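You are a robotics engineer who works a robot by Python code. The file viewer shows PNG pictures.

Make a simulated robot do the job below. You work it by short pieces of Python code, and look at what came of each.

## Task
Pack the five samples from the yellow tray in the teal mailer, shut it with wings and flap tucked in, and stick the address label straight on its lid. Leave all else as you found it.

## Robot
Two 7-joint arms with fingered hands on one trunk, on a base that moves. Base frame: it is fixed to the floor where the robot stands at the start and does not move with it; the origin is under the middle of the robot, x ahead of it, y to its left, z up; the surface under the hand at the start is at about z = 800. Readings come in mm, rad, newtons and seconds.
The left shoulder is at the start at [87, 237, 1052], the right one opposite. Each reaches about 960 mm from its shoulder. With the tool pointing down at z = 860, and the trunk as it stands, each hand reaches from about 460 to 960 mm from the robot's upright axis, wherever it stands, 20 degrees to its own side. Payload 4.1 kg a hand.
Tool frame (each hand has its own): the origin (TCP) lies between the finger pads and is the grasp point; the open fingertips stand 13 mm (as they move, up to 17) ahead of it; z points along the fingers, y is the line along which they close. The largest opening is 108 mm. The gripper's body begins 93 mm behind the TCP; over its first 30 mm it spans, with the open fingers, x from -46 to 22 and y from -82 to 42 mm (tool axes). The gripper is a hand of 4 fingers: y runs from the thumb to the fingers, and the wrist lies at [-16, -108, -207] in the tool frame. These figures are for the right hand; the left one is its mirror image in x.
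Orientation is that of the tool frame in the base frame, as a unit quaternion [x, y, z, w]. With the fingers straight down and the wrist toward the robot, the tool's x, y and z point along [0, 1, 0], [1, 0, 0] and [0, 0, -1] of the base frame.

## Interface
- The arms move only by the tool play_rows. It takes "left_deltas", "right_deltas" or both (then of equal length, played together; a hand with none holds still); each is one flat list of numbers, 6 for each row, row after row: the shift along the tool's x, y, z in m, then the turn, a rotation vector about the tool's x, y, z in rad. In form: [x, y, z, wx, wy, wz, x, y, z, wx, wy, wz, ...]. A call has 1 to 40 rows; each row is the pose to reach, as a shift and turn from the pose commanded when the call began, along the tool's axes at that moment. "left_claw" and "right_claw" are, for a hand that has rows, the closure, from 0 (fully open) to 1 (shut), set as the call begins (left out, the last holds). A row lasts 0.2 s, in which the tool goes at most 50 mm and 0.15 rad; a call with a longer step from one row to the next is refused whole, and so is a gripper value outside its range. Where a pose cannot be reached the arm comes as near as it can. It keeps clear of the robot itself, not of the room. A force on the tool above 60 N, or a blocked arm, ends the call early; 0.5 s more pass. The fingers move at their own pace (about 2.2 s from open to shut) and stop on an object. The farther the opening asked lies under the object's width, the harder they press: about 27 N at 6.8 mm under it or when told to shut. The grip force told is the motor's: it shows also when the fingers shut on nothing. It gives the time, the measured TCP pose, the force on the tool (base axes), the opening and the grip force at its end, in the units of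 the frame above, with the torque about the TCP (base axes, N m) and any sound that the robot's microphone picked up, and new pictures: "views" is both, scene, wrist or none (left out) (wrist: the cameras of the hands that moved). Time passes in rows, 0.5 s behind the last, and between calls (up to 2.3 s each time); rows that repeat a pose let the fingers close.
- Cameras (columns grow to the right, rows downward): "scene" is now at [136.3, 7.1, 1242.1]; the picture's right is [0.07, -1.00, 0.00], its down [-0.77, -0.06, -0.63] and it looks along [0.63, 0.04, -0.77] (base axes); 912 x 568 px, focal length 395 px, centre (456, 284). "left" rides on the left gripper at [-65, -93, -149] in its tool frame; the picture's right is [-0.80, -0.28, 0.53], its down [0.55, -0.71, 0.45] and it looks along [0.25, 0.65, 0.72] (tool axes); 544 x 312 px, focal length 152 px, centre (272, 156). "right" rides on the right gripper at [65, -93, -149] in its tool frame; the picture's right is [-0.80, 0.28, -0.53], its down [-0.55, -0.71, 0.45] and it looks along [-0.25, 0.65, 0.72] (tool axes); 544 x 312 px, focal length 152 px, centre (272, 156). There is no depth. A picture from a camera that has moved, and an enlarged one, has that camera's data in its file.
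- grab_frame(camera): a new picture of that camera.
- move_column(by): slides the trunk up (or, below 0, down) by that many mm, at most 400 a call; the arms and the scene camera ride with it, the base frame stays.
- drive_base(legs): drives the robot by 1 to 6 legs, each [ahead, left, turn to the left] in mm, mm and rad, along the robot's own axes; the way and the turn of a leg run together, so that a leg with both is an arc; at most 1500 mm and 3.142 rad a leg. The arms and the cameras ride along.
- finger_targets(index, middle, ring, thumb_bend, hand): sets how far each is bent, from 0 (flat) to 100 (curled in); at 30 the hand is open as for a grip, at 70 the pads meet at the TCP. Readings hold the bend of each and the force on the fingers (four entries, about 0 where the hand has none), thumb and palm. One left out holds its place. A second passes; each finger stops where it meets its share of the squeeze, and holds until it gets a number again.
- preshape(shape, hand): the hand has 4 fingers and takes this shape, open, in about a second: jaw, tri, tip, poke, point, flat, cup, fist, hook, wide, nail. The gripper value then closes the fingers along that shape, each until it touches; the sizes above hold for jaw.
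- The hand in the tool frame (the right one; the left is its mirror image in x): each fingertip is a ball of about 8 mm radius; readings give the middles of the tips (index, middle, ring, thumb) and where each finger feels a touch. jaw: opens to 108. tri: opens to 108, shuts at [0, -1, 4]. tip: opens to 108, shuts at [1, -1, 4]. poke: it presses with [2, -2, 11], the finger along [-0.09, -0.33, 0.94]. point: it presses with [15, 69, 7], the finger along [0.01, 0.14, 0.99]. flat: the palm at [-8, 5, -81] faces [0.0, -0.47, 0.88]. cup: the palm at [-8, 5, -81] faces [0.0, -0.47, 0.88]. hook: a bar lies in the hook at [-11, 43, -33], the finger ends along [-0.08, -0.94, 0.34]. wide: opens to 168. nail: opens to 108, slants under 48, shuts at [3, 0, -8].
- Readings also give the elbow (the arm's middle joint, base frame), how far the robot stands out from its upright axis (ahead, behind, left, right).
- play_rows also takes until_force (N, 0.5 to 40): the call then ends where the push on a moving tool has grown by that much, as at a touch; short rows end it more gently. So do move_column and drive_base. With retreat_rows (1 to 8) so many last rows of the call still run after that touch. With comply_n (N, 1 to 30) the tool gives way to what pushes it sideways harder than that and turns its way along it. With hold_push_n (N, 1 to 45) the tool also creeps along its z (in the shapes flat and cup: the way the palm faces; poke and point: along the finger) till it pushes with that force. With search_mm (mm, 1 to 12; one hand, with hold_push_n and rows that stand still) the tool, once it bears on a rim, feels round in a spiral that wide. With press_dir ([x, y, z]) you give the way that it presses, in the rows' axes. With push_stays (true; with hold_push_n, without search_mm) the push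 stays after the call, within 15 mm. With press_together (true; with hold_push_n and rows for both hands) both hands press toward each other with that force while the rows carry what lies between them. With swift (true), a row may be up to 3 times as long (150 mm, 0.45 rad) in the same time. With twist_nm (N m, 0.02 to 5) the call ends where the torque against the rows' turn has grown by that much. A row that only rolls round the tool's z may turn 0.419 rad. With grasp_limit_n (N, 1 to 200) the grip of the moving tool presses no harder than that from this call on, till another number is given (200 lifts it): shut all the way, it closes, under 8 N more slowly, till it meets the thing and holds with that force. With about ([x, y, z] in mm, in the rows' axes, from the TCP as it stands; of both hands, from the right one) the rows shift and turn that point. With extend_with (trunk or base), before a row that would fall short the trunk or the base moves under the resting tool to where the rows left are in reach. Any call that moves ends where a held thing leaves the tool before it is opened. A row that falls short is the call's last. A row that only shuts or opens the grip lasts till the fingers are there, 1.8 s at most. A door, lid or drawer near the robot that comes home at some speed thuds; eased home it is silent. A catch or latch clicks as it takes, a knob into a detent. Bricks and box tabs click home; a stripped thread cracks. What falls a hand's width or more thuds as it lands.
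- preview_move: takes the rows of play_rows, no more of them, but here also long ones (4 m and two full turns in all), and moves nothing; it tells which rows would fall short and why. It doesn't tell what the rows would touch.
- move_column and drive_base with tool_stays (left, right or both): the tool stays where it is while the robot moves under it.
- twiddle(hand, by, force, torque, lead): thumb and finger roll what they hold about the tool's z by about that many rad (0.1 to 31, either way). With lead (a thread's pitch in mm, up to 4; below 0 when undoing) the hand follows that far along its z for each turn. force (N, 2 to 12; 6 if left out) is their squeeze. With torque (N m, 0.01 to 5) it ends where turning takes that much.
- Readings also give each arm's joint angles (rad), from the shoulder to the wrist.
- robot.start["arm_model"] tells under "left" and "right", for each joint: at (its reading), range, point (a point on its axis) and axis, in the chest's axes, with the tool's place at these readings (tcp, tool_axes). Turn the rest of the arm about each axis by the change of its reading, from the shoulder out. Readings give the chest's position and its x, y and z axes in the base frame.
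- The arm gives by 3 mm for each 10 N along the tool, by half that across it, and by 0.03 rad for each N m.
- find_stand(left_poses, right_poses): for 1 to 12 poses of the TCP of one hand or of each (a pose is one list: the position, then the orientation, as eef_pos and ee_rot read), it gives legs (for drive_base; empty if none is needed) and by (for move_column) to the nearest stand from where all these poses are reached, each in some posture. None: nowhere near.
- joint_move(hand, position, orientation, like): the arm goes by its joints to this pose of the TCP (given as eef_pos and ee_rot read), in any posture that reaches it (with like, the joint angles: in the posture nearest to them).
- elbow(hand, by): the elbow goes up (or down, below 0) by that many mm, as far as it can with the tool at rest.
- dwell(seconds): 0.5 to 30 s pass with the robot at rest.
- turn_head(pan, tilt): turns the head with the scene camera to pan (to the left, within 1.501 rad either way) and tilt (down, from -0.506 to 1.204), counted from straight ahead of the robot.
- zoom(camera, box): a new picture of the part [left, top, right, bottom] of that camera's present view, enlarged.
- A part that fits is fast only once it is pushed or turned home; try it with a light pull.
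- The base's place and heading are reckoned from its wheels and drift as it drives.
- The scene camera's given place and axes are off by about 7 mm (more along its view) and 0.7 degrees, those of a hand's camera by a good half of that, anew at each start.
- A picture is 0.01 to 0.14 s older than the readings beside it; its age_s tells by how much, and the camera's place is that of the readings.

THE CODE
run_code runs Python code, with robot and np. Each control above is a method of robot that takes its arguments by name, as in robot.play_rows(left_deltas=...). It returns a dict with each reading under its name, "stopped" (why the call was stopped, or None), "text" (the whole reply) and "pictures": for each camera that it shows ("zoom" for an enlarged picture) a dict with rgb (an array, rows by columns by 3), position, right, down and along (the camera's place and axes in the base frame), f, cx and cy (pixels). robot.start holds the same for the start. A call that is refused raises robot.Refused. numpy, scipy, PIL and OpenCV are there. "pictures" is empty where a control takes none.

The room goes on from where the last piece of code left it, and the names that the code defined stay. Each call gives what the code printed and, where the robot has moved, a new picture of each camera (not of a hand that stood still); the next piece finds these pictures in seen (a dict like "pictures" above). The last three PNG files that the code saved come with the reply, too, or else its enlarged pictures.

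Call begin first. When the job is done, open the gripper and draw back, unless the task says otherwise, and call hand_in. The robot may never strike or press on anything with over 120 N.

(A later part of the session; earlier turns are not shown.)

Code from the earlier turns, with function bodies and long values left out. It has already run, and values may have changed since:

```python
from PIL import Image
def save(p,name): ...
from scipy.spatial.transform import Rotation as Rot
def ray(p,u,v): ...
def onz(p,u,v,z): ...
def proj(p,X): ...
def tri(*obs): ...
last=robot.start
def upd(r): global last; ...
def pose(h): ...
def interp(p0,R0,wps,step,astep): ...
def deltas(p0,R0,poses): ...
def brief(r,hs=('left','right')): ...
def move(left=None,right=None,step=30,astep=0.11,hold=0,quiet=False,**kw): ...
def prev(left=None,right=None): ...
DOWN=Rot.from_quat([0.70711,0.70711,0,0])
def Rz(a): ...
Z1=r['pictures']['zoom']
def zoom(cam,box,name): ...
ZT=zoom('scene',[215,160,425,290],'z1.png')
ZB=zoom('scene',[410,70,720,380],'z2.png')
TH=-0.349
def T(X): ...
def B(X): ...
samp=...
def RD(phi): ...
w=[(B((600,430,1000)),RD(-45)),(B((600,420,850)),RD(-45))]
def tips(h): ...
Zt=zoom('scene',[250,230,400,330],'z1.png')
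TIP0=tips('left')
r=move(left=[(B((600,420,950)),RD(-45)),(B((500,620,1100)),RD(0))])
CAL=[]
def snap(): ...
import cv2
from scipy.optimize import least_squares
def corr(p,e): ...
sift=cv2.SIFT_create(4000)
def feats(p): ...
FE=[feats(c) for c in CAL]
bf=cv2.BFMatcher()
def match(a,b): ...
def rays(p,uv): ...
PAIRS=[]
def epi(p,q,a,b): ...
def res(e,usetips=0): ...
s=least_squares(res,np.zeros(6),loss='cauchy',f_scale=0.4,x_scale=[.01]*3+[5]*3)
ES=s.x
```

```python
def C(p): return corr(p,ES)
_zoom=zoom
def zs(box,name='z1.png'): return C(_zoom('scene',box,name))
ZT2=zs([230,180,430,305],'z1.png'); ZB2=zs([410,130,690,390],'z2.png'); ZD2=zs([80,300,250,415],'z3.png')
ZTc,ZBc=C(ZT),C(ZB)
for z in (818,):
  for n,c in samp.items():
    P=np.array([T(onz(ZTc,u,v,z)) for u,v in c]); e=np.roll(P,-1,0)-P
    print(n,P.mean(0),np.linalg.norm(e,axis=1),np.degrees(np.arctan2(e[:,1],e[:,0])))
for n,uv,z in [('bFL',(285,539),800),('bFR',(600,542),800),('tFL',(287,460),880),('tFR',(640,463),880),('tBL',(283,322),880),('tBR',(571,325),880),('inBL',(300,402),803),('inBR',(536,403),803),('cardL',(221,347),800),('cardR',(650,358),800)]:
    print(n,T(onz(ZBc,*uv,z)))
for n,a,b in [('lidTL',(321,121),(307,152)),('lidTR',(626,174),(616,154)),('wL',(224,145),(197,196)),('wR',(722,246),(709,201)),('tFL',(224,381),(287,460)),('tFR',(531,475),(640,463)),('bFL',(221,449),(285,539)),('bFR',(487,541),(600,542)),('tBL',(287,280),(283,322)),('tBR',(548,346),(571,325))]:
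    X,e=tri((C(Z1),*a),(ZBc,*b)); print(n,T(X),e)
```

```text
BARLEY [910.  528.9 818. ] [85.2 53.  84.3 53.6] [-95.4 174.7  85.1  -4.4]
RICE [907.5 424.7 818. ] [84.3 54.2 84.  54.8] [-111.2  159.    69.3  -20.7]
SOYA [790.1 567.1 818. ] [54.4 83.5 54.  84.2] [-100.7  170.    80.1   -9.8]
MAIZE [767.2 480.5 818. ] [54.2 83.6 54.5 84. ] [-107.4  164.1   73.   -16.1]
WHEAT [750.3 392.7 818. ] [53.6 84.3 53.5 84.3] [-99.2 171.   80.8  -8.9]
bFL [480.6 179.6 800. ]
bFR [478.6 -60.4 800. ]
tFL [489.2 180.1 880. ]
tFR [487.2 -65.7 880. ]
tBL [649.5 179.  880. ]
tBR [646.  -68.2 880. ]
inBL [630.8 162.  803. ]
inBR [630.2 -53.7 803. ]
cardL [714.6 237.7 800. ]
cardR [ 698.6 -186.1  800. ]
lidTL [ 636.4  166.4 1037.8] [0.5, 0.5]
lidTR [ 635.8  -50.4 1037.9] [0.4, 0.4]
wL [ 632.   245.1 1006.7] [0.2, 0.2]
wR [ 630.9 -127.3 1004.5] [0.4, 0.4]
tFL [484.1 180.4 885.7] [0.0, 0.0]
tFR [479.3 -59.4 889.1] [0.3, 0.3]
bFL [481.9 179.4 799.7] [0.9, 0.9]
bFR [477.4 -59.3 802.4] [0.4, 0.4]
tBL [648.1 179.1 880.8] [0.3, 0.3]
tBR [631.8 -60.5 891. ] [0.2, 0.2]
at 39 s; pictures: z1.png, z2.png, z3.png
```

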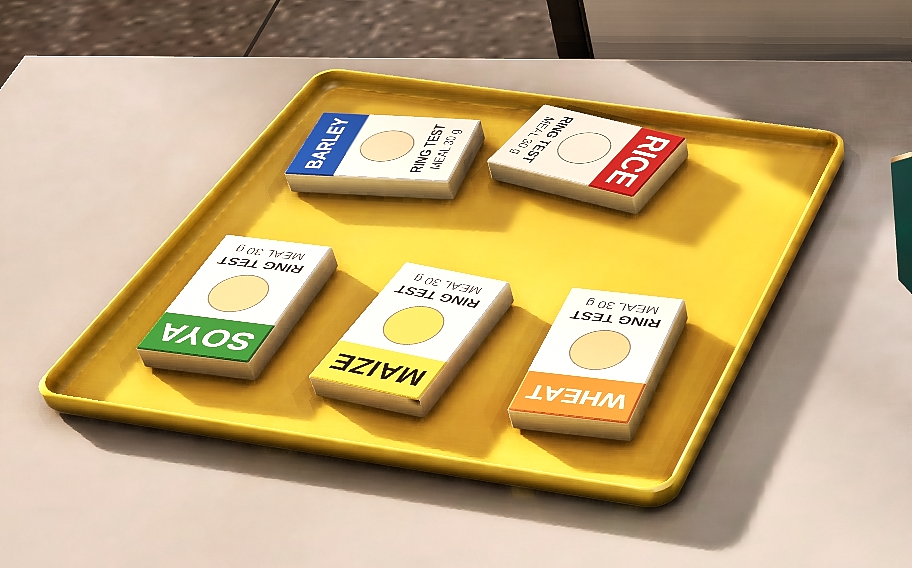

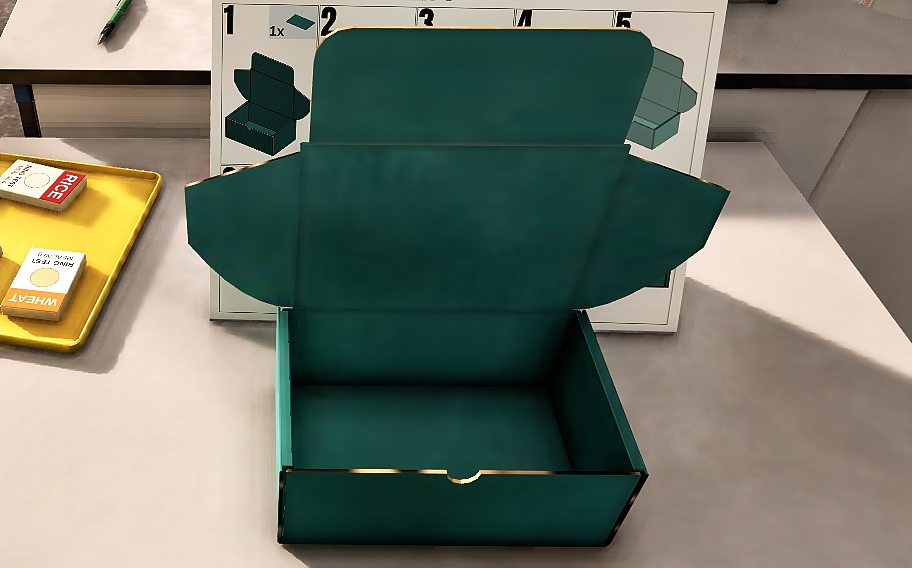

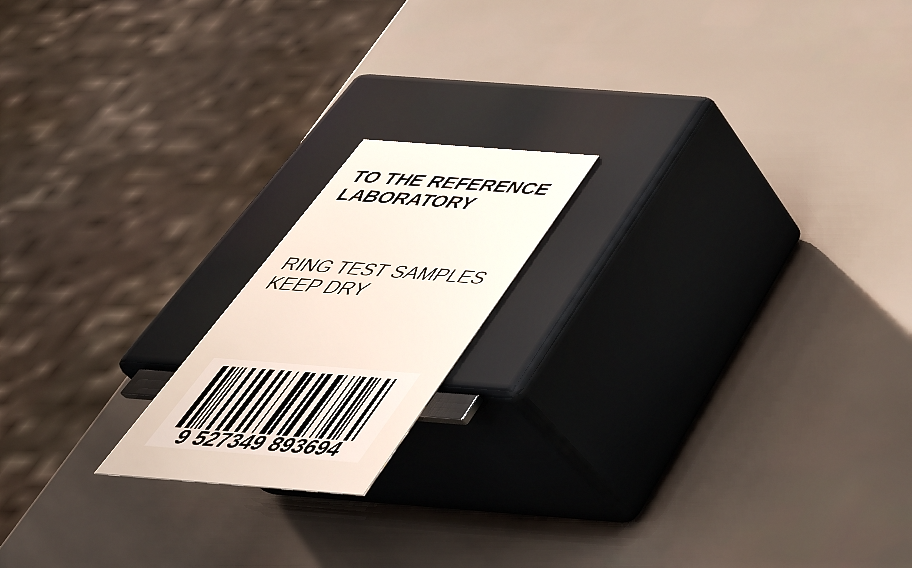

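```python
samp2=dict(BARLEY=[(324,112),(481,119),(447,177),(285,172)],RICE=[(545,104),(686,138),(635,196),(486,161)],
 SOYA=[(226,235),(333,247),(248,363),(136,348)],MAIZE=[(406,263),(510,283),(418,401),(309,376)],WHEAT=[(572,288),(685,299),(627,424),(508,410)])
for n in samp:
    P=np.array([T(tri((ZTc,*a),(ZT2,*b))[0]) for a,b in zip(samp[n],samp2[n])]); print(n,P.mean(0),P[:,2])
    P=np.array([T(onz(ZT2,u,v,818)) for u,v in samp2[n]]); print('   ',P.mean(0))
def PQ(p,R): return [float(x) for x in list(p)+list(R.as_quat())]
poses=[PQ(B((910,529,816)),RD(-4.6)),PQ(B((907,425,816)),RD(-21)),PQ(B((790,567,816)),RD(-100)),PQ(B((750,393,816)),RD(-99)),
 PQ(B((565,20,816)),RD(-90)),PQ(B((565,100,816)),RD(-90)),PQ(B((565,20,950)),RD(-90))]
r=robot.find_stand(left_poses=poses); print(r['text'])
```

```text
BARLEY [923.2 534.4 810.3] [815.6 809.7 802.4 813.6]
    [912.2 530.1 818. ]
RICE [911.8 426.2 815.5] [815.6 817.1 815.  814.3]
    [908.2 425.2 818. ]
SOYA [794.  569.5 815.3] [815.7 814.6 817.  814. ]
    [790.6 567.8 818. ]
MAIZE [769.6 481.7 816.3] [818.3 815.1 816.5 815.1]
    [767.5 480.9 818. ]
WHEAT [753.4 393.7 815.8] [815.9 814.9 816.9 815.6]
    [750.8 393.  818. ]
legs: [[225.0, 0.0, 0.0]]
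by: 0.0
at 39 s; pictures: scene
```

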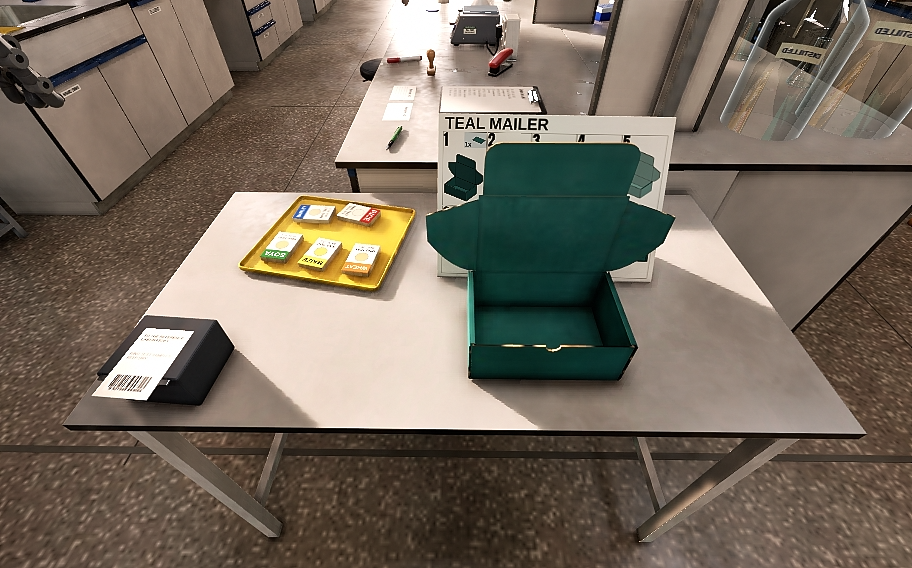

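```python
AM=robot.start['arm_model']
def fk(h,q,pts=False):
    m=AM[h]; R=np.eye(3); t=np.zeros(3); P=[]
    for i in range(7):
        ax=np.array(m['axis'][i],float); ax/=np.linalg.norm(ax); pt=np.array(m['point'][i],float)
        P.append(R@pt+t)
        Ri=Rot.from_rotvec(ax*(q[i]-m['at'][i])).as_matrix(); ti=pt-Ri@pt
        t=R@ti+t; R=R@Ri
    p=R@np.array(m['tcp'])+t; Rt=R@np.array(m['tool_axes']).T
    return (p,Rt,P) if pts else (p,Rt)
def chest():
    return np.array(last['chest position'],float),np.array(last['chest axes'],float).T
def ik(h,p,R,ch=None,q0=None,margin=0.05):
    c,A=ch or chest(); pc=A.T@(np.array(p)-c); Rc=A.T@R.as_matrix()
    rg=np.array(AM[h]['range']); lo,hi=rg[:,0]+margin,rg[:,1]-margin
    q0=np.clip(np.array(last[h+'_joint angles'] if q0 is None else q0,float),lo+1e-3,hi-1e-3)
    def f(q):
        pp,RR=fk(h,q); return np.concatenate([pp-pc,200*Rot.from_matrix(Rc.T@RR).as_rotvec(),0.5*(q-q0)])
    s=least_squares(f,q0,bounds=(lo,hi),max_nfev=60)
    return s.x,np.linalg.norm(s.fun[:6])
def chest_at(a,b,z,head=0): return B((a,b,z)),Rz(TH+head).as_matrix()
c,A=chest(); p,Rt=fk('left',last['left_joint angles']); print(A@p+c,last['left_eef_pos'],T(c))
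for st in [(100,200,1044),(120,260,1044),(120,260,1000),(150,250,1000)]:
    print(st,[round(ik('left',np.array(P[:3]),Rot.from_quat(P[3:]),chest_at(*st))[1]) for P in poses])
r=upd(robot.turn_head(pan=0,tilt=1.2))
```

```text
[ 679.   412.9 1203.2] [683.1, 412.2, 1200.2] [   3.   201.4 1143.6]
(100, 200, 1044) [0, 0, 0, 0, 0, 0, 0]
(120, 260, 1044) [0, 0, 0, 0, 0, 0, 0]
(120, 260, 1000) [0, 0, 0, 0, 0, 0, 0]
(150, 250, 1000) [0, 0, 0, 0, 0, 0, 0]
at 40 s; pictures: scene
```

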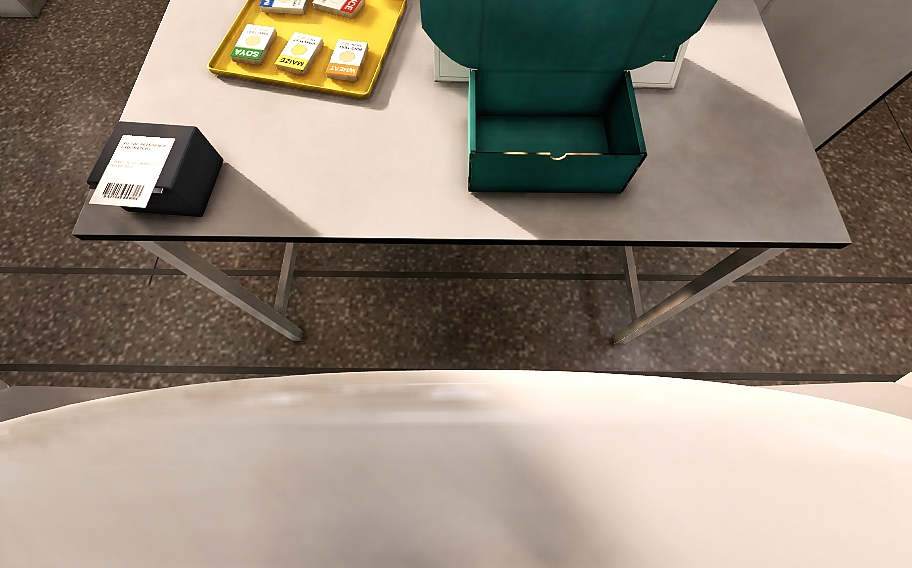

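```python
upd(robot.turn_head(pan=0.1,tilt=0.8))
r=upd(robot.move_column(by=-100)); 
r=upd(robot.drive_base(legs=[[120,30,0]])); brief(r); print(r['robot x, y, heading'],T(chest()[0]))
upd(robot.dwell(seconds=0.5))
S3=C(robot.grab_frame(camera='scene')['pictures']['scene'])
c=proj(S3,B((830,480,816))); ZT3=zs([c[0]-120,c[1]-75,c[0]+120,c[1]+75],'z1.png')
c=proj(S3,B((560,60,880))); ZB3=zs([c[0]-200,c[1]-125,c[0]+200,c[1]+125],'z2.png')
```

```text
t 45.5 stopped None
  left pos [805.5, 400.0, 1101.7] F [0.3, -0.7, -0.3] open 107.6 grip 0.1 ff [0.1, 0.0, 0.1, 0.0, 0.0, 0.0]
  right pos [408.5, -306.5, 1154.9] F [-0.3, -0.5, 0.4] open 107.8 grip 0.0 ff [0.1, 0.0, 0.1, 0.0, 0.0, 0.0]
[192.8, 177.9, -0.343] [ 124.5  231.9 1043.9]
at 46 s; pictures: scene, right, left, z1.png, z2.png
```

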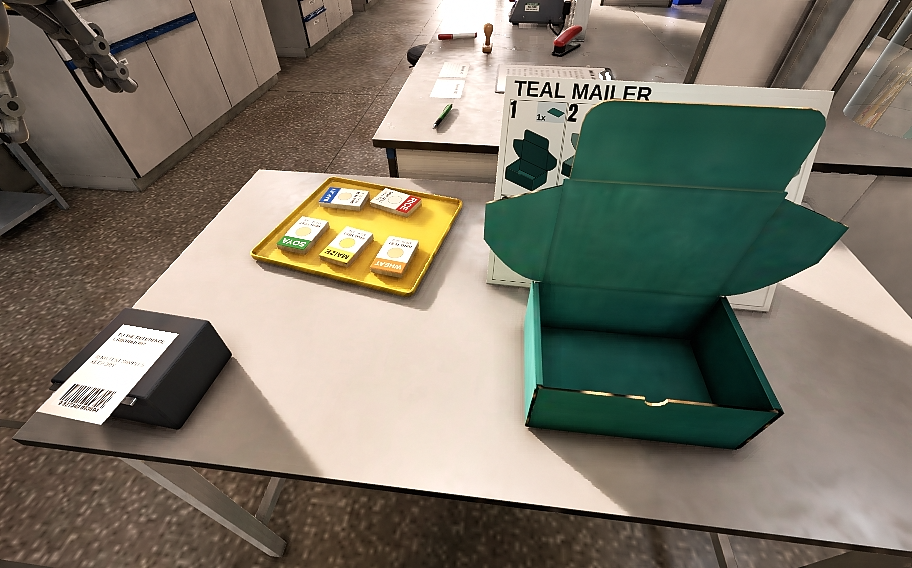

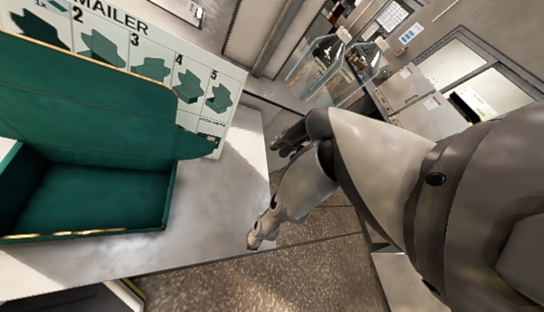

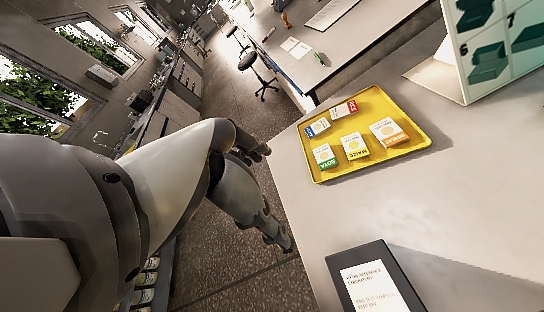

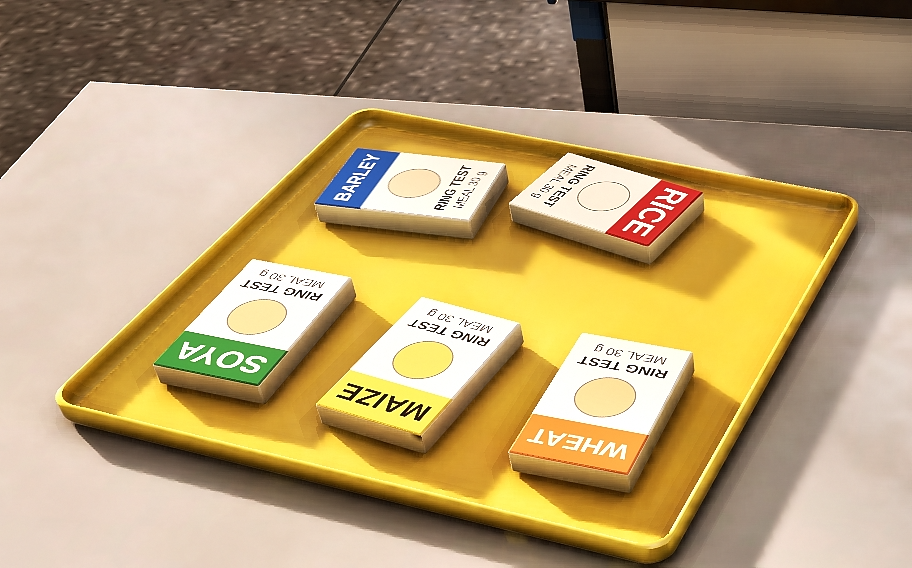

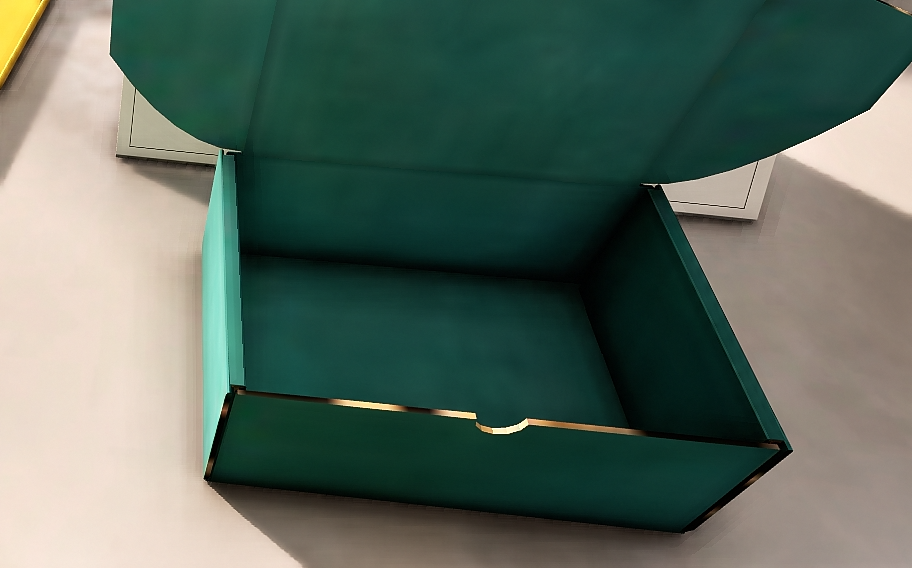

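```python
samp3=dict(BARLEY=[(356,148),(505,163),(470,221),(314,203)],RICE=[(569,152),(703,189),(649,247),(509,206)],
 SOYA=[(252,259),(352,277),(259,386),(153,364)],MAIZE=[(419,297),(521,323),(421,436),(316,406)],WHEAT=[(583,333),(693,352),(629,476),(508,452)])
SP={}
for n in samp3:
    P=np.array([T(onz(ZT3,u,v,817)) for u,v in samp3[n]]); e=np.roll(P,-1,0)-P
    SP[n]=P.mean(0); print(n,P.mean(0),np.linalg.norm(e,axis=1),np.degrees(np.arctan2(e[:,1],e[:,0])))
for n,uv,z in [('bFL',(205,481),800),('bFR',(687,533),800),('tFL',(230,386),886),('tFR',(792,451),886),('tBL',(219,151),886),('tBR',(660,186),886),('inBL',(241,253),803),('inBR',(580,283),803),('notchL',(476,413),887),('notchR',(528,419),887),('inFL',(245,386),886),('inFR',(769,441),886)]:
    print(n,T(onz(ZB3,*uv,z)))
for uv in [(55,397),(655,552),(860,203),(357,108)]: print('tray',T(onz(ZT3,*uv,812)))
p=SP['WHEAT']
w=[(B((700,480,1000)),RD(-60)),(B((p[0],p[1],900)),RD(-99))]
prev(left=w)
r=move(left=w,left_claw=0.33); print(r['left_fingertips'])
```

```text
BARLEY [914.2 529.2 817. ] [84.1 54.9 84.8 53.7] [-94.3 176.   84.8  -4.6]
RICE [911.3 424.2 817. ] [82.5 56.9 83.4 57. ] [-109.9  161.3   70.2  -19.5]
SOYA [794.1 567.2 817. ] [54.7 84.7 54.5 84.1] [-99.9 170.1  79.5  -9.9]
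MAIZE [770.5 480.5 817. ] [55.5 84.8 53.8 84.5] [-105.4  164.    74.4  -14.9]
WHEAT [753.5 392.  817. ] [53.9 84.9 55.1 84.3] [-99.2 171.3  80.3  -9.5]
bFL [481.3 178.9 800. ]
bFR [478.7 -60.3 800. ]
tFL [486.5 178.1 886. ]
tFR [479.4 -62.3 886. ]
tBL [639.6 178.2 886. ]
tBR [636.8 -64.4 886. ]
inBL [633.6 153.3 803. ]
inBR [631.1 -53.6 803. ]
notchL [483.4  69.9 887. ]
notchR [482.8  47.6 887. ]
inFL [487.2 171.3 886. ]
inFR [483.3 -54.6 886. ]
tray [736.4 639.4 812. ]
tray [669.6 353.9 812. ]
tray [927.1 294.1 812. ]
tray [993.3 586.1 812. ]
every row is in reach
left fingertips at the last pose, as now bent (base frame): [[805.0, 62.0, 895.0], [821.0, 52.0, 895.0], [837.0, 43.0, 899.0], [878.0, 161.0, 897.0]]
t 49.8 stopped None
  left pos [841.9, 109.0, 898.8] F [-0.3, 0.2, 1.0] open 73.4 grip 0.1 ff [0.0, 0.0, 0.1, 0.1, 0.1, 0.1]
  # left joints allow a turn about the tool's z of: [2.443, -3.491]
[[-8.2, 44.4, 5.3], [10.2, 44.2, 3.6], [26.8, 45.4, -0.1], [4.4, -43.3, 3.7]]
at 50 s; pictures: scene, left
```

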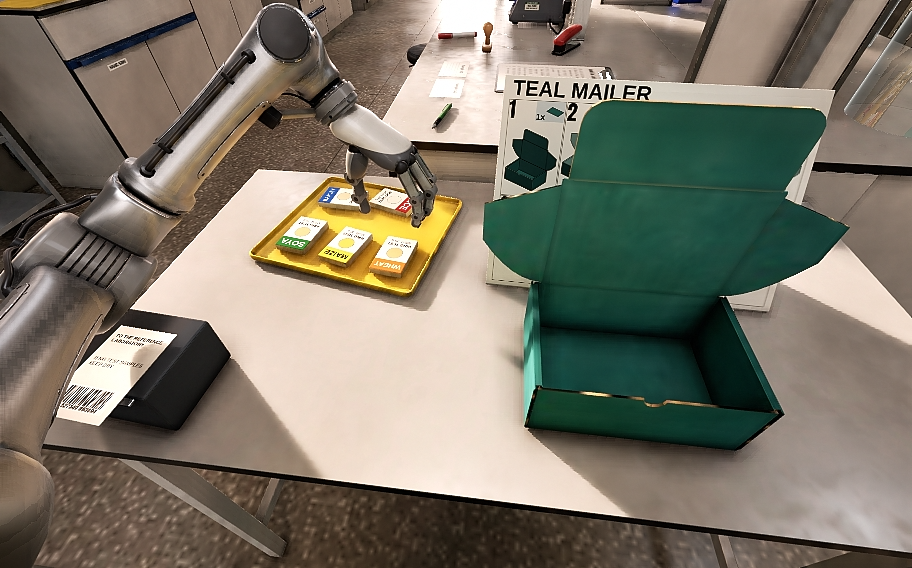

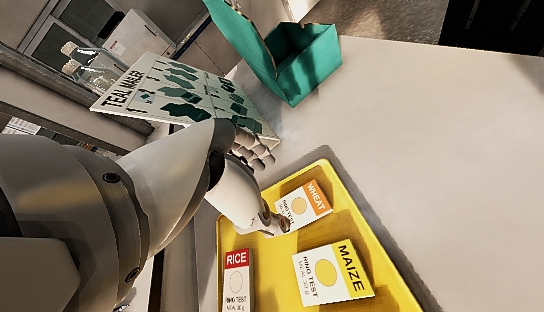

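```python
print('elbow',T(last['left_elbow']))
def toolpos(c,R,off): return B(c)-R.apply(off)
R=RD(-99.3); p=SP['WHEAT']
r=move(left=[(toolpos((p[0],p[1],840),R,(3,0,0)),R)],step=20)
r=move(left=[(toolpos((p[0],p[1],810),R,(3,0,0)),R)],step=3,until_force=2.5)
print(T(pose('left')[0]),'elbow',T(last['left_elbow']))
S=C(robot.grab_frame(camera='scene')['pictures']['scene'])
c=proj(S,B(p)); z=zs([c[0]-80,c[1]-60,c[0]+80,c[1]+40],'z1.png')
```

```text
elbow [523.4 666.  959.2]
t 51.8 stopped stopped in row 3 (left hand): the arm was blocked (forearm on something outside); the commanded pose is now the measured one
  left pos [844.3, 113.1, 867.4] F [0.8, 0.5, 1.0] open 73.4 grip 0.1 ff [0.0, 0.0, 0.1, 0.0, 0.1, 0.0]
  # left joints allow a turn about the tool's z of: [2.443, -3.316]
  # the left forearm leant on something, up to 60 N
  # hardest press of base, trunk or arm so far: 56 N
  # stops so far: 1
  # stopped in row 3 (left hand): the arm was blocked (forearm on something outside); the commanded pose is now the measured one
t 55.7 stopped stopped in row 13 (left hand): the arm was blocked (forearm on something outside); the commanded pose is now the measured one
  left pos [845.4, 114.8, 842.0] F [-0.4, 0.1, -0.3] open 73.4 grip 0.1 ff [0.1, 0.0, 0.1, 0.0, 0.0, 0.0]
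  # left joints allow a turn about the tool's z of: [2.443, -3.316]
  # the left forearm leant on something, up to 85 N
  # hardest press of base, trunk or arm so far: 84 N
  # stops so far: 2
  # stopped in row 13 (left hand): the arm was blocked (forearm on something outside); the commanded pose is now the measured one
[755.2 397.  842. ] elbow [509.1 687.  957.2]
at 56 s; hardest press of base, trunk or arm so far: 84 N; pictures: scene, left, z1.png
```

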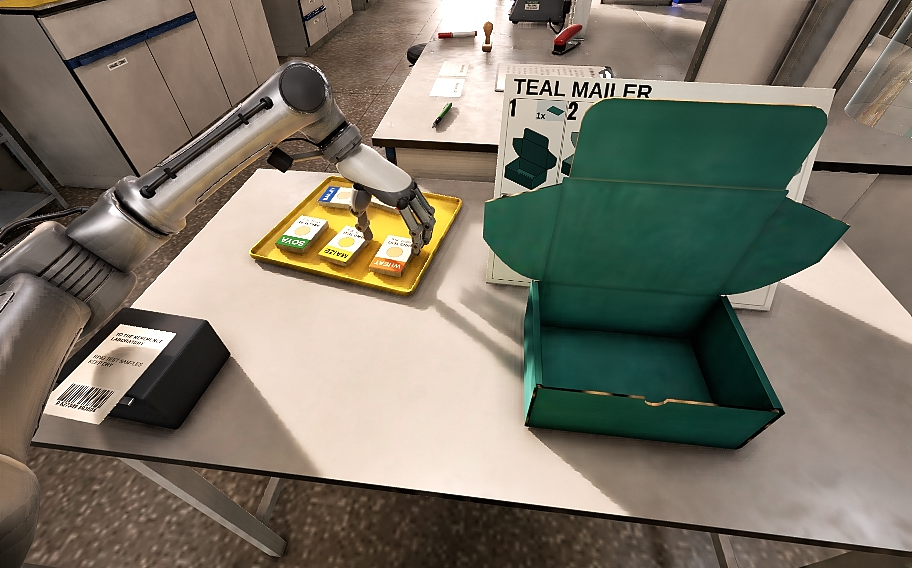

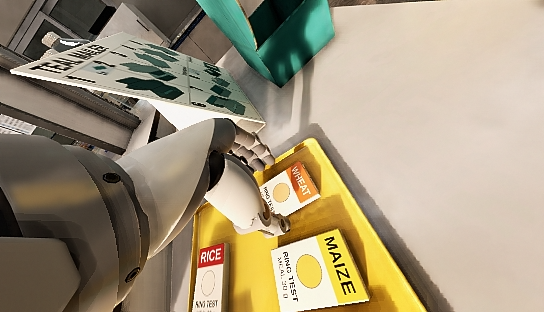

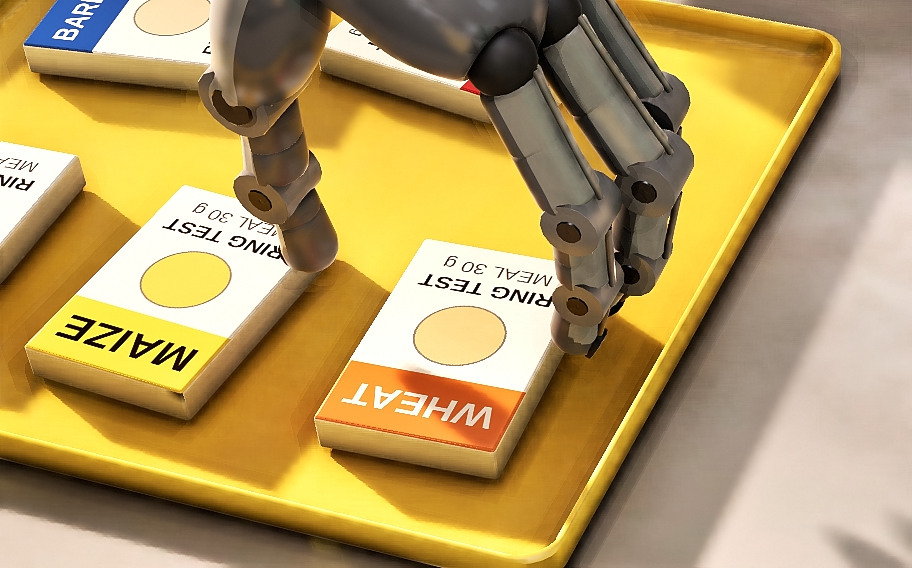

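```python
_move=move
def move(*a,**k):
    r=_move(*a,**k)
    if r['stopped'] and 'as much as was asked' not in r['stopped']: raise RuntimeError(r['stopped'])
    return r
p0,R=pose('left')
r=move(left=[(p0+[0,0,70],R)],step=15)
print('elbow',T(last['left_elbow']))
r=upd(robot.elbow(hand='left',by=200)); brief(r,['left']); print('elbow',T(last['left_elbow']),last['left_joint angles'])
z=zs([10,290,250,450],'z1.png')
Image.fromarray(S3['rgb'][290:450,10:250].astype(np.uint8)).resize((852,568),Image.BICUBIC).save('z2.png')
```

```text
t 57.6 stopped None
  left pos [844.2, 115.1, 912.8] F [0.4, -0.5, 0.4] open 73.4 grip 0.1 ff [0.0, 0.0, 0.0, 0.0, 0.1, 0.0]
  # left joints allow a turn about the tool's z of: [2.269, -3.491]
  # hardest press of base, trunk or arm so far: 84 N
  # stops so far: 2
elbow [521.4 684.6 994.6]
t 59.4 stopped None
  left pos [844.2, 114.9, 913.1] F [0.2, 0.3, 0.6] open 73.5 grip 0.0 ff [0.0, 0.1, 0.0, 0.0, 0.0, 0.1]
  # hardest press of base, trunk or arm so far: 84 N
  # stops so far: 2
elbow [ 501.5  684.2 1189.5] [1.754, 1.077, -1.599, 1.623, 2.45, -1.065, -1.075]
at 59 s; hardest press of base, trunk or arm so far: 84 N; pictures: scene, left, z1.png, z2.png
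```

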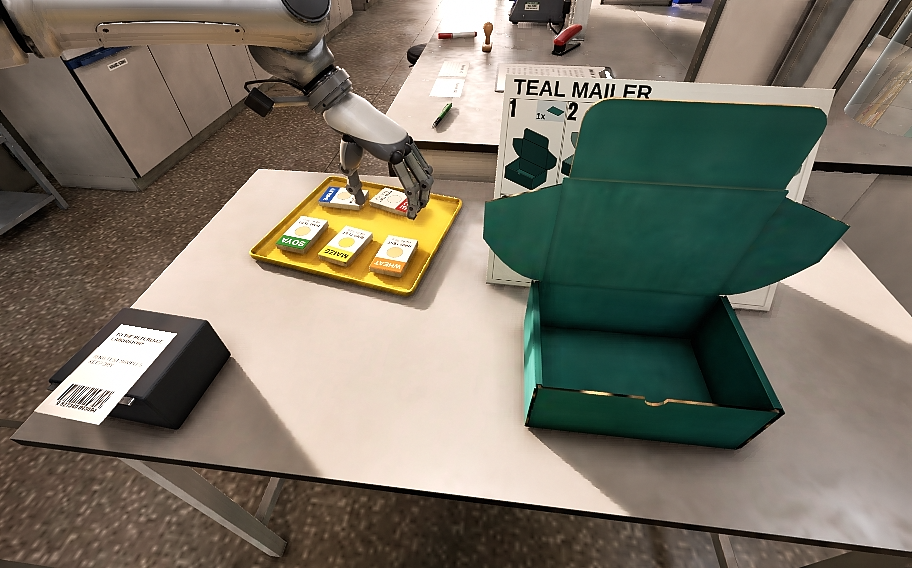

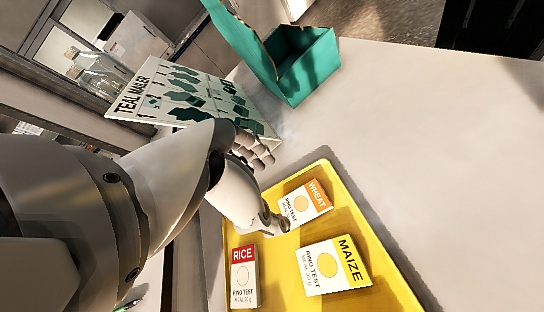

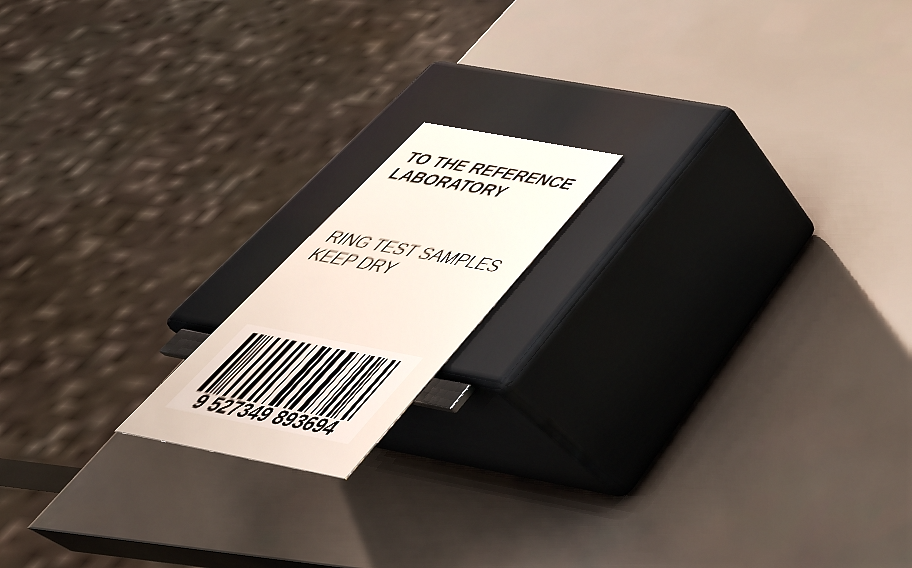

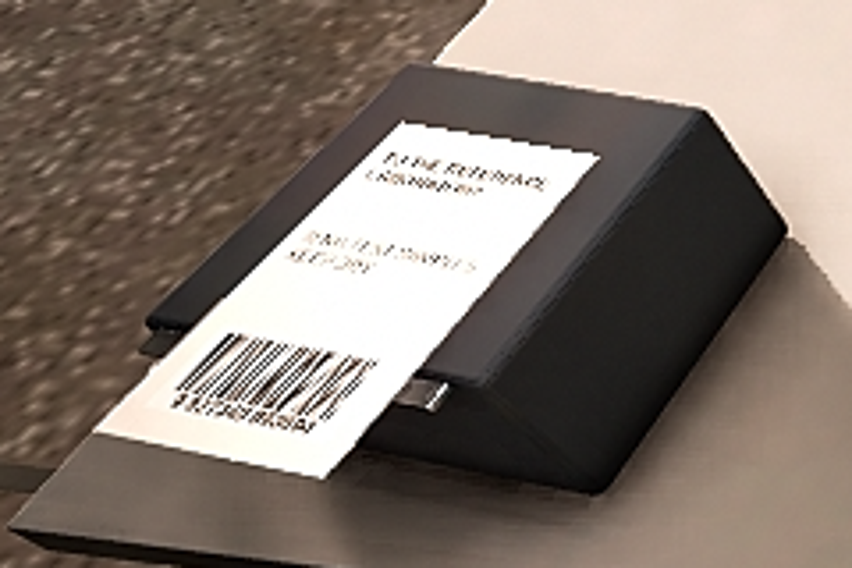

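```python
def brief(r,hs=('left','right')):
    print('t',r.get('t'),'stopped',r['stopped'])
    for h in hs:
        print(' ',h,'T',T(r[h+'_eef_pos']),'F',T(r[h+'_wrist_force']),'open',r[h+'_opening'],'grip',r[h+'_grip_force'],'ff',r[h+'_finger forces'],'elb',T(r[h+'_elbow']))
    known=('left_','right_','t:','trunk travel','robot x','stands out','chest ','head pan','hardest press','stops so far','stopped in row','left joints allow','right joints allow')
    for l in r['text'].split('\n'):
        if l.strip() and not l.startswith(known): print('  #',l)
def guard(h,zmin=1060):
    if last[h+'_elbow'][2]<zmin:
        r=upd(robot.elbow(hand=h,by=zmin+60-last[h+'_elbow'][2])); print('elbow raised',T(r[h+'_elbow']))
R=RD(-99.3); p=SP['WHEAT']
r=move(left=[(toolpos((p[0],p[1],875),R,(3,0,0)),R)],step=15); guard('left')
r=move(left=[(toolpos((p[0],p[1],838),R,(3,0,0)),R)],step=15); guard('left')
r=move(left=[(toolpos((p[0],p[1],810),R,(3,0,0)),R)],step=3,until_force=2.5)
c=proj(S,B(p)); z=zs([c[0]-80,c[1]-60,c[0]+80,c[1]+40],'z1.png')
```

```text
t 60.5 stopped None
  left T [751.  392.7 874.1] F [-0.8  0.9  0.1] open 73.5 grip 0.1 ff [0.1, 0.0, 0.0, 0.0, 0.0, 0.0] elb [ 504.9  683.6 1173.2]
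t 61.7 stopped None
  left T [749.4 389.8 838. ] F [ 0.1 -0.7  0.6] open 73.5 grip 0.0 ff [0.1, 0.0, 0.0, 0.1, 0.1, 0.1] elb [ 513.3  682.3 1159.5]
t 64.2 stopped stopped in row 10 (left hand): the force on the tool changed by as much as was asked; the commanded pose now lies on the row's line, as far along as the tool got
  left T [750.7 393.3 817.4] F [0.2 0.5 0.3] open 74.1 grip 0.0 ff [0.1, 0.4, 0.0, 0.1, 0.0, 0.1] elb [ 516.9  684.1 1143.1]
at 64 s; hardest press of base, trunk or arm so far: 84 N; pictures: scene, left, z1.png
```

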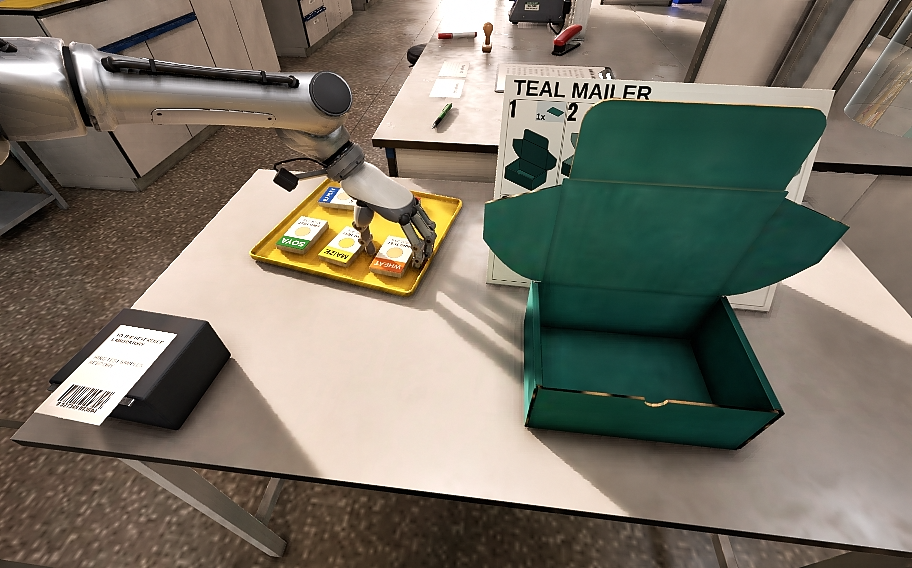

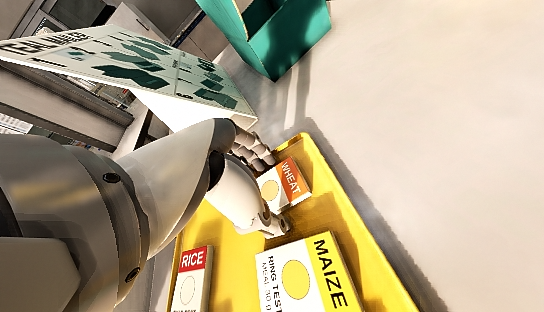

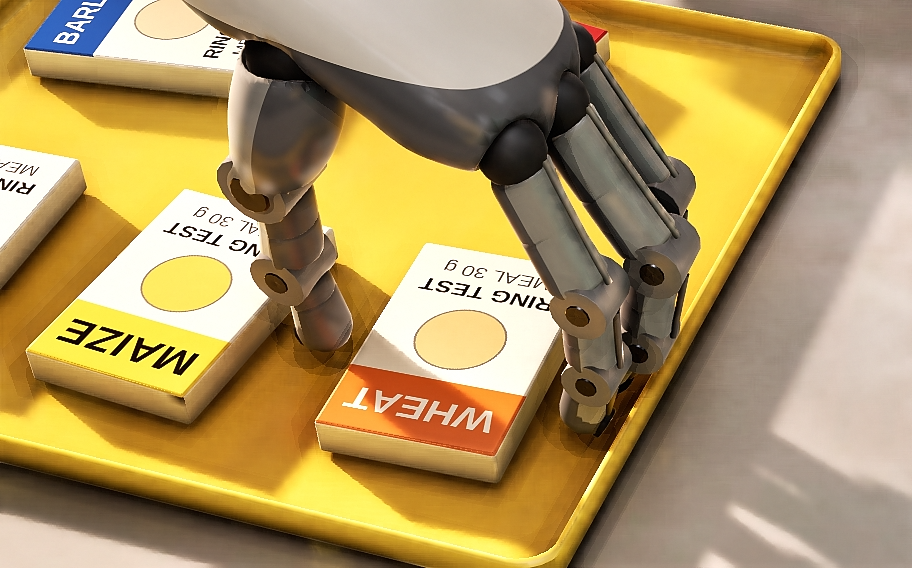

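```python
p0,R=pose('left')
r=move(left=[(p0+[0,0,1.2],R)],hold=7,left_claw=1.0,grasp_limit_n=10); print(r['left_fingertips'])
r=move(left=[(p0+[0,0,60],R)],step=10); print(r['left_fingertips'])
c=proj(S,B(p)+[0,0,50]); z=zs([c[0]-80,c[1]-60,c[0]+80,c[1]+40],'z1.png')
```

```text
t 66.2 stopped None
  left T [748.9 394.4 817.8] F [ 0.1 -0.4  0.3] open 49.1 grip 10.4 ff [5.1, 3.5, 1.6, 0.0, 10.4, 0.0] elb [ 514.8  685.2 1140.3]
[[-9.0, 31.4, 4.3], [9.4, 30.9, 4.7], [27.6, 31.5, 0.2], [2.8, -35.5, 3.3]]
t 67.9 stopped None
  left T [751.2 395.  878.2] F [-1.4 -0.8  0.2] open 49.0 grip 10.1 ff [5.0, 3.7, 1.3, 0.1, 9.8, 0.1] elb [ 508.   683.5 1171.3]
[[-8.8, 31.4, 5.3], [9.4, 30.9, 4.7], [27.6, 31.5, 0.2], [2.8, -35.5, 3.3]]
at 68 s; hardest press of base, trunk or arm so far: 84 N; pictures: scene, left, z1.png
```

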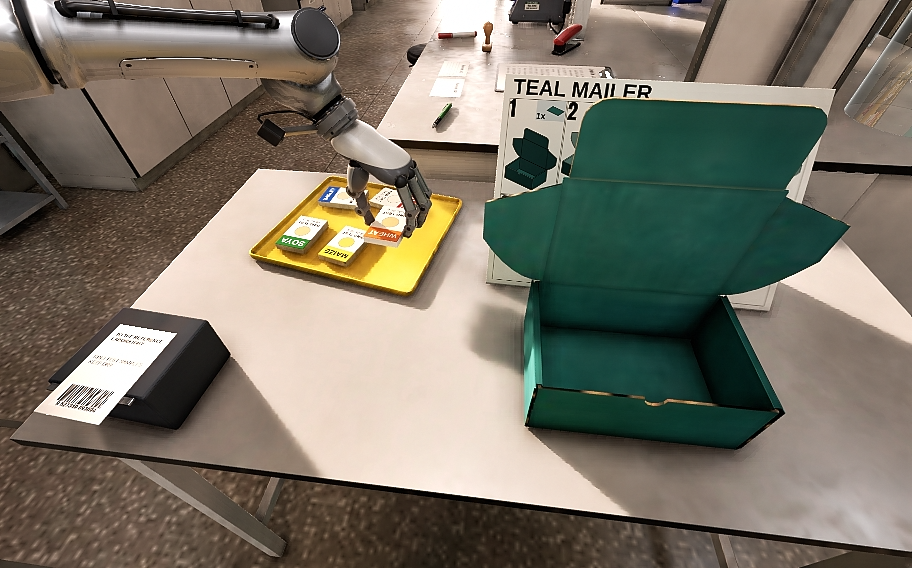

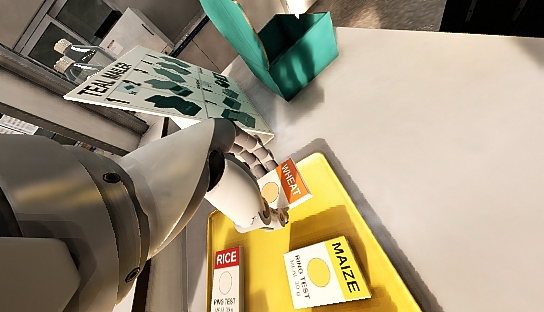

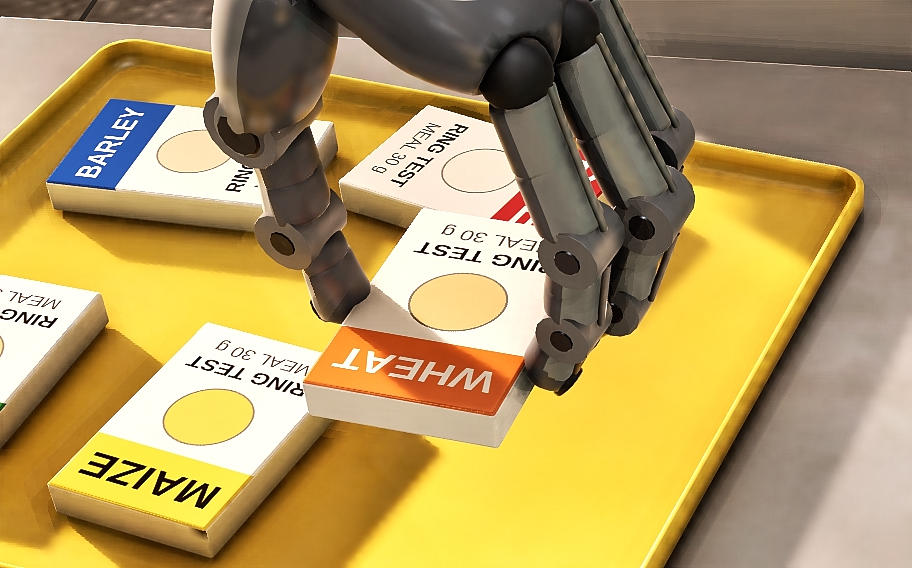

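```python
RB=RD(-90.5)
def tobox(b,a=560):
    r=move(left=[(B((700,420,935)),None),(B((545,380,940)),RB)],step=35,quiet=True); guard('left')
    r=move(left=[(toolpos((550,b,940),RB,(3,-2,0)),RB),(toolpos((a,b,925),RB,(3,-2,0)),RB)],step=35); guard('left')
prev(left=[(B((545,380,940)),RB),(B((557,17,940)),RB),(B((557,17,820)),RB)])
tobox(17)
```

```text
every row is in reach
left fingertips at the last pose, as now bent (base frame): [[509.0, -201.0, 816.0], [526.0, -207.0, 817.0], [544.0, -214.0, 821.0], [544.0, -142.0, 818.0]]
Traceback (most recent call last):
  File "code22", line 7, in <module>
    tobox(17)
    ~~~~~^^^^
  File "code22", line 4, in tobox
    r=move(left=[(B((700,420,935)),None),(B((545,380,940)),RB)],step=35,quiet=True); guard('left')
  File "code19", line 5, in move
    if r['stopped'] and 'as much as was asked' not in r['stopped']: raise RuntimeError(r['stopped'])
                                                                    ^^^^^^^^^^^^^^^^^^^^^^^^^^^^^^^^
RuntimeError: stopped in row 8 (left hand): the held thing left the tool; the commanded pose is now the measured one
at 71 s; hardest press of base, trunk or arm so far: 84 N; pictures: scene, left
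```

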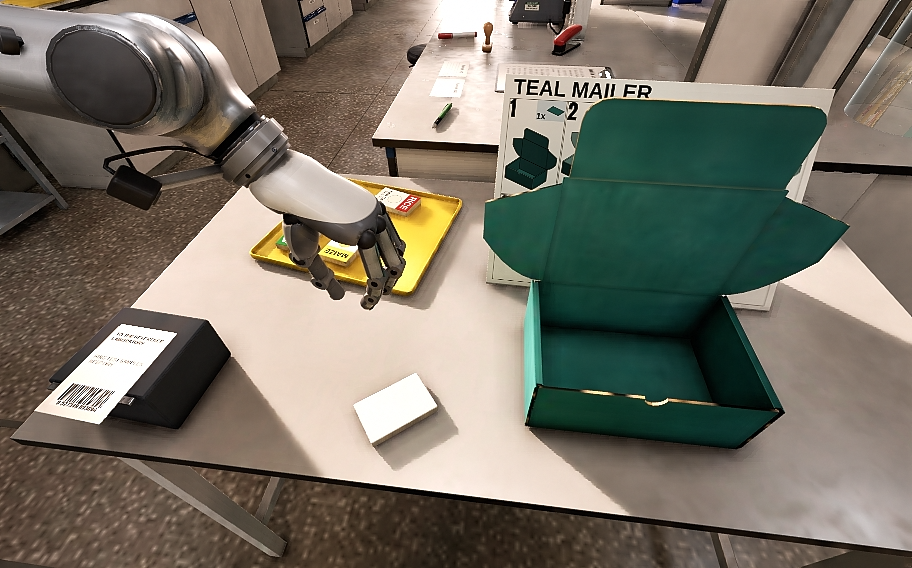

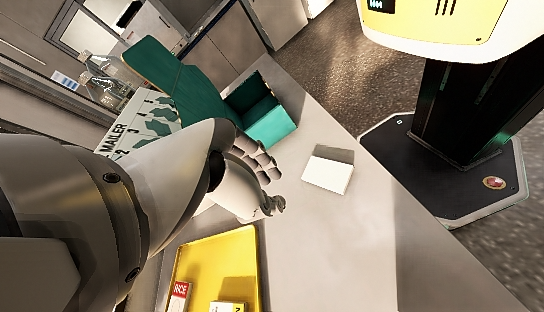

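```python
ZW=zs([335,360,465,465],'z1.png')
for sh in ('tri','tip','nail'):
    r=upd(robot.preshape(shape=sh,hand='left')); print(sh,r['left_fingertips'],r['left_opening'])
    for cl in (0.37,0.5):
        r=move(left=[(None,None)],hold=4,left_claw=cl,quiet=True); print('  ',cl,r['left_fingertips'],r['left_opening'],r['left_bend'])
```

```text
tri [[-10.1, 52.8, 6.2], [9.2, 58.9, 5.6], [27.1, -8.0, -56.4], [7.3, -57.9, 1.8]] 103.8
   0.37 [[-9.2, 40.4, 4.4], [9.1, 40.2, 3.7], [27.0, -8.1, -60.4], [4.0, -42.0, 2.9]] 68.1 [45.0, 45.0, 95.0, 45.0]
   0.5 [[-8.6, 33.9, 4.1], [9.0, 35.1, 3.5], [27.0, -8.1, -60.4], [2.7, -35.0, 2.6]] 54.4 [50.0, 50.0, 95.0, 50.0]
tip [[-1.3, 59.8, 3.7], [8.4, -3.9, -47.2], [27.0, -8.1, -60.4], [6.9, -59.9, 1.6]] 100.0
   0.37 [[-0.5, 40.8, 4.8], [9.2, -4.6, -51.0], [27.6, -7.5, -59.4], [4.1, -41.7, 2.2]] 70.8 [45.0, 93.0, 95.0, 42.0]
   0.5 [[-0.3, 34.1, 4.0], [9.2, -4.6, -51.0], [26.8, -8.0, -59.5], [3.7, -36.3, 3.2]] 54.1 [50.0, 93.0, 95.0, 50.0]
nail [[-0.7, 61.7, 3.0], [9.2, -4.6, -51.0], [26.8, -8.0, -59.5], [6.6, -60.3, 1.4]] 101.5
   0.37 [[0.5, 41.6, 3.3], [9.2, -4.6, -51.0], [26.8, -8.0, -59.5], [4.1, -41.8, 0.8]] 68.7 [45.0, 93.0, 95.0, 46.0]
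   0.5 [[-0.5, 34.1, -3.3], [9.2, -4.6, -51.0], [26.8, -8.0, -59.5], [2.7, -36.1, -5.9]] 54.0 [54.0, 93.0, 95.0, 31.0]
at 86 s; hardest press of base, trunk or arm so far: 84 N; pictures: scene, left, z1.png
```

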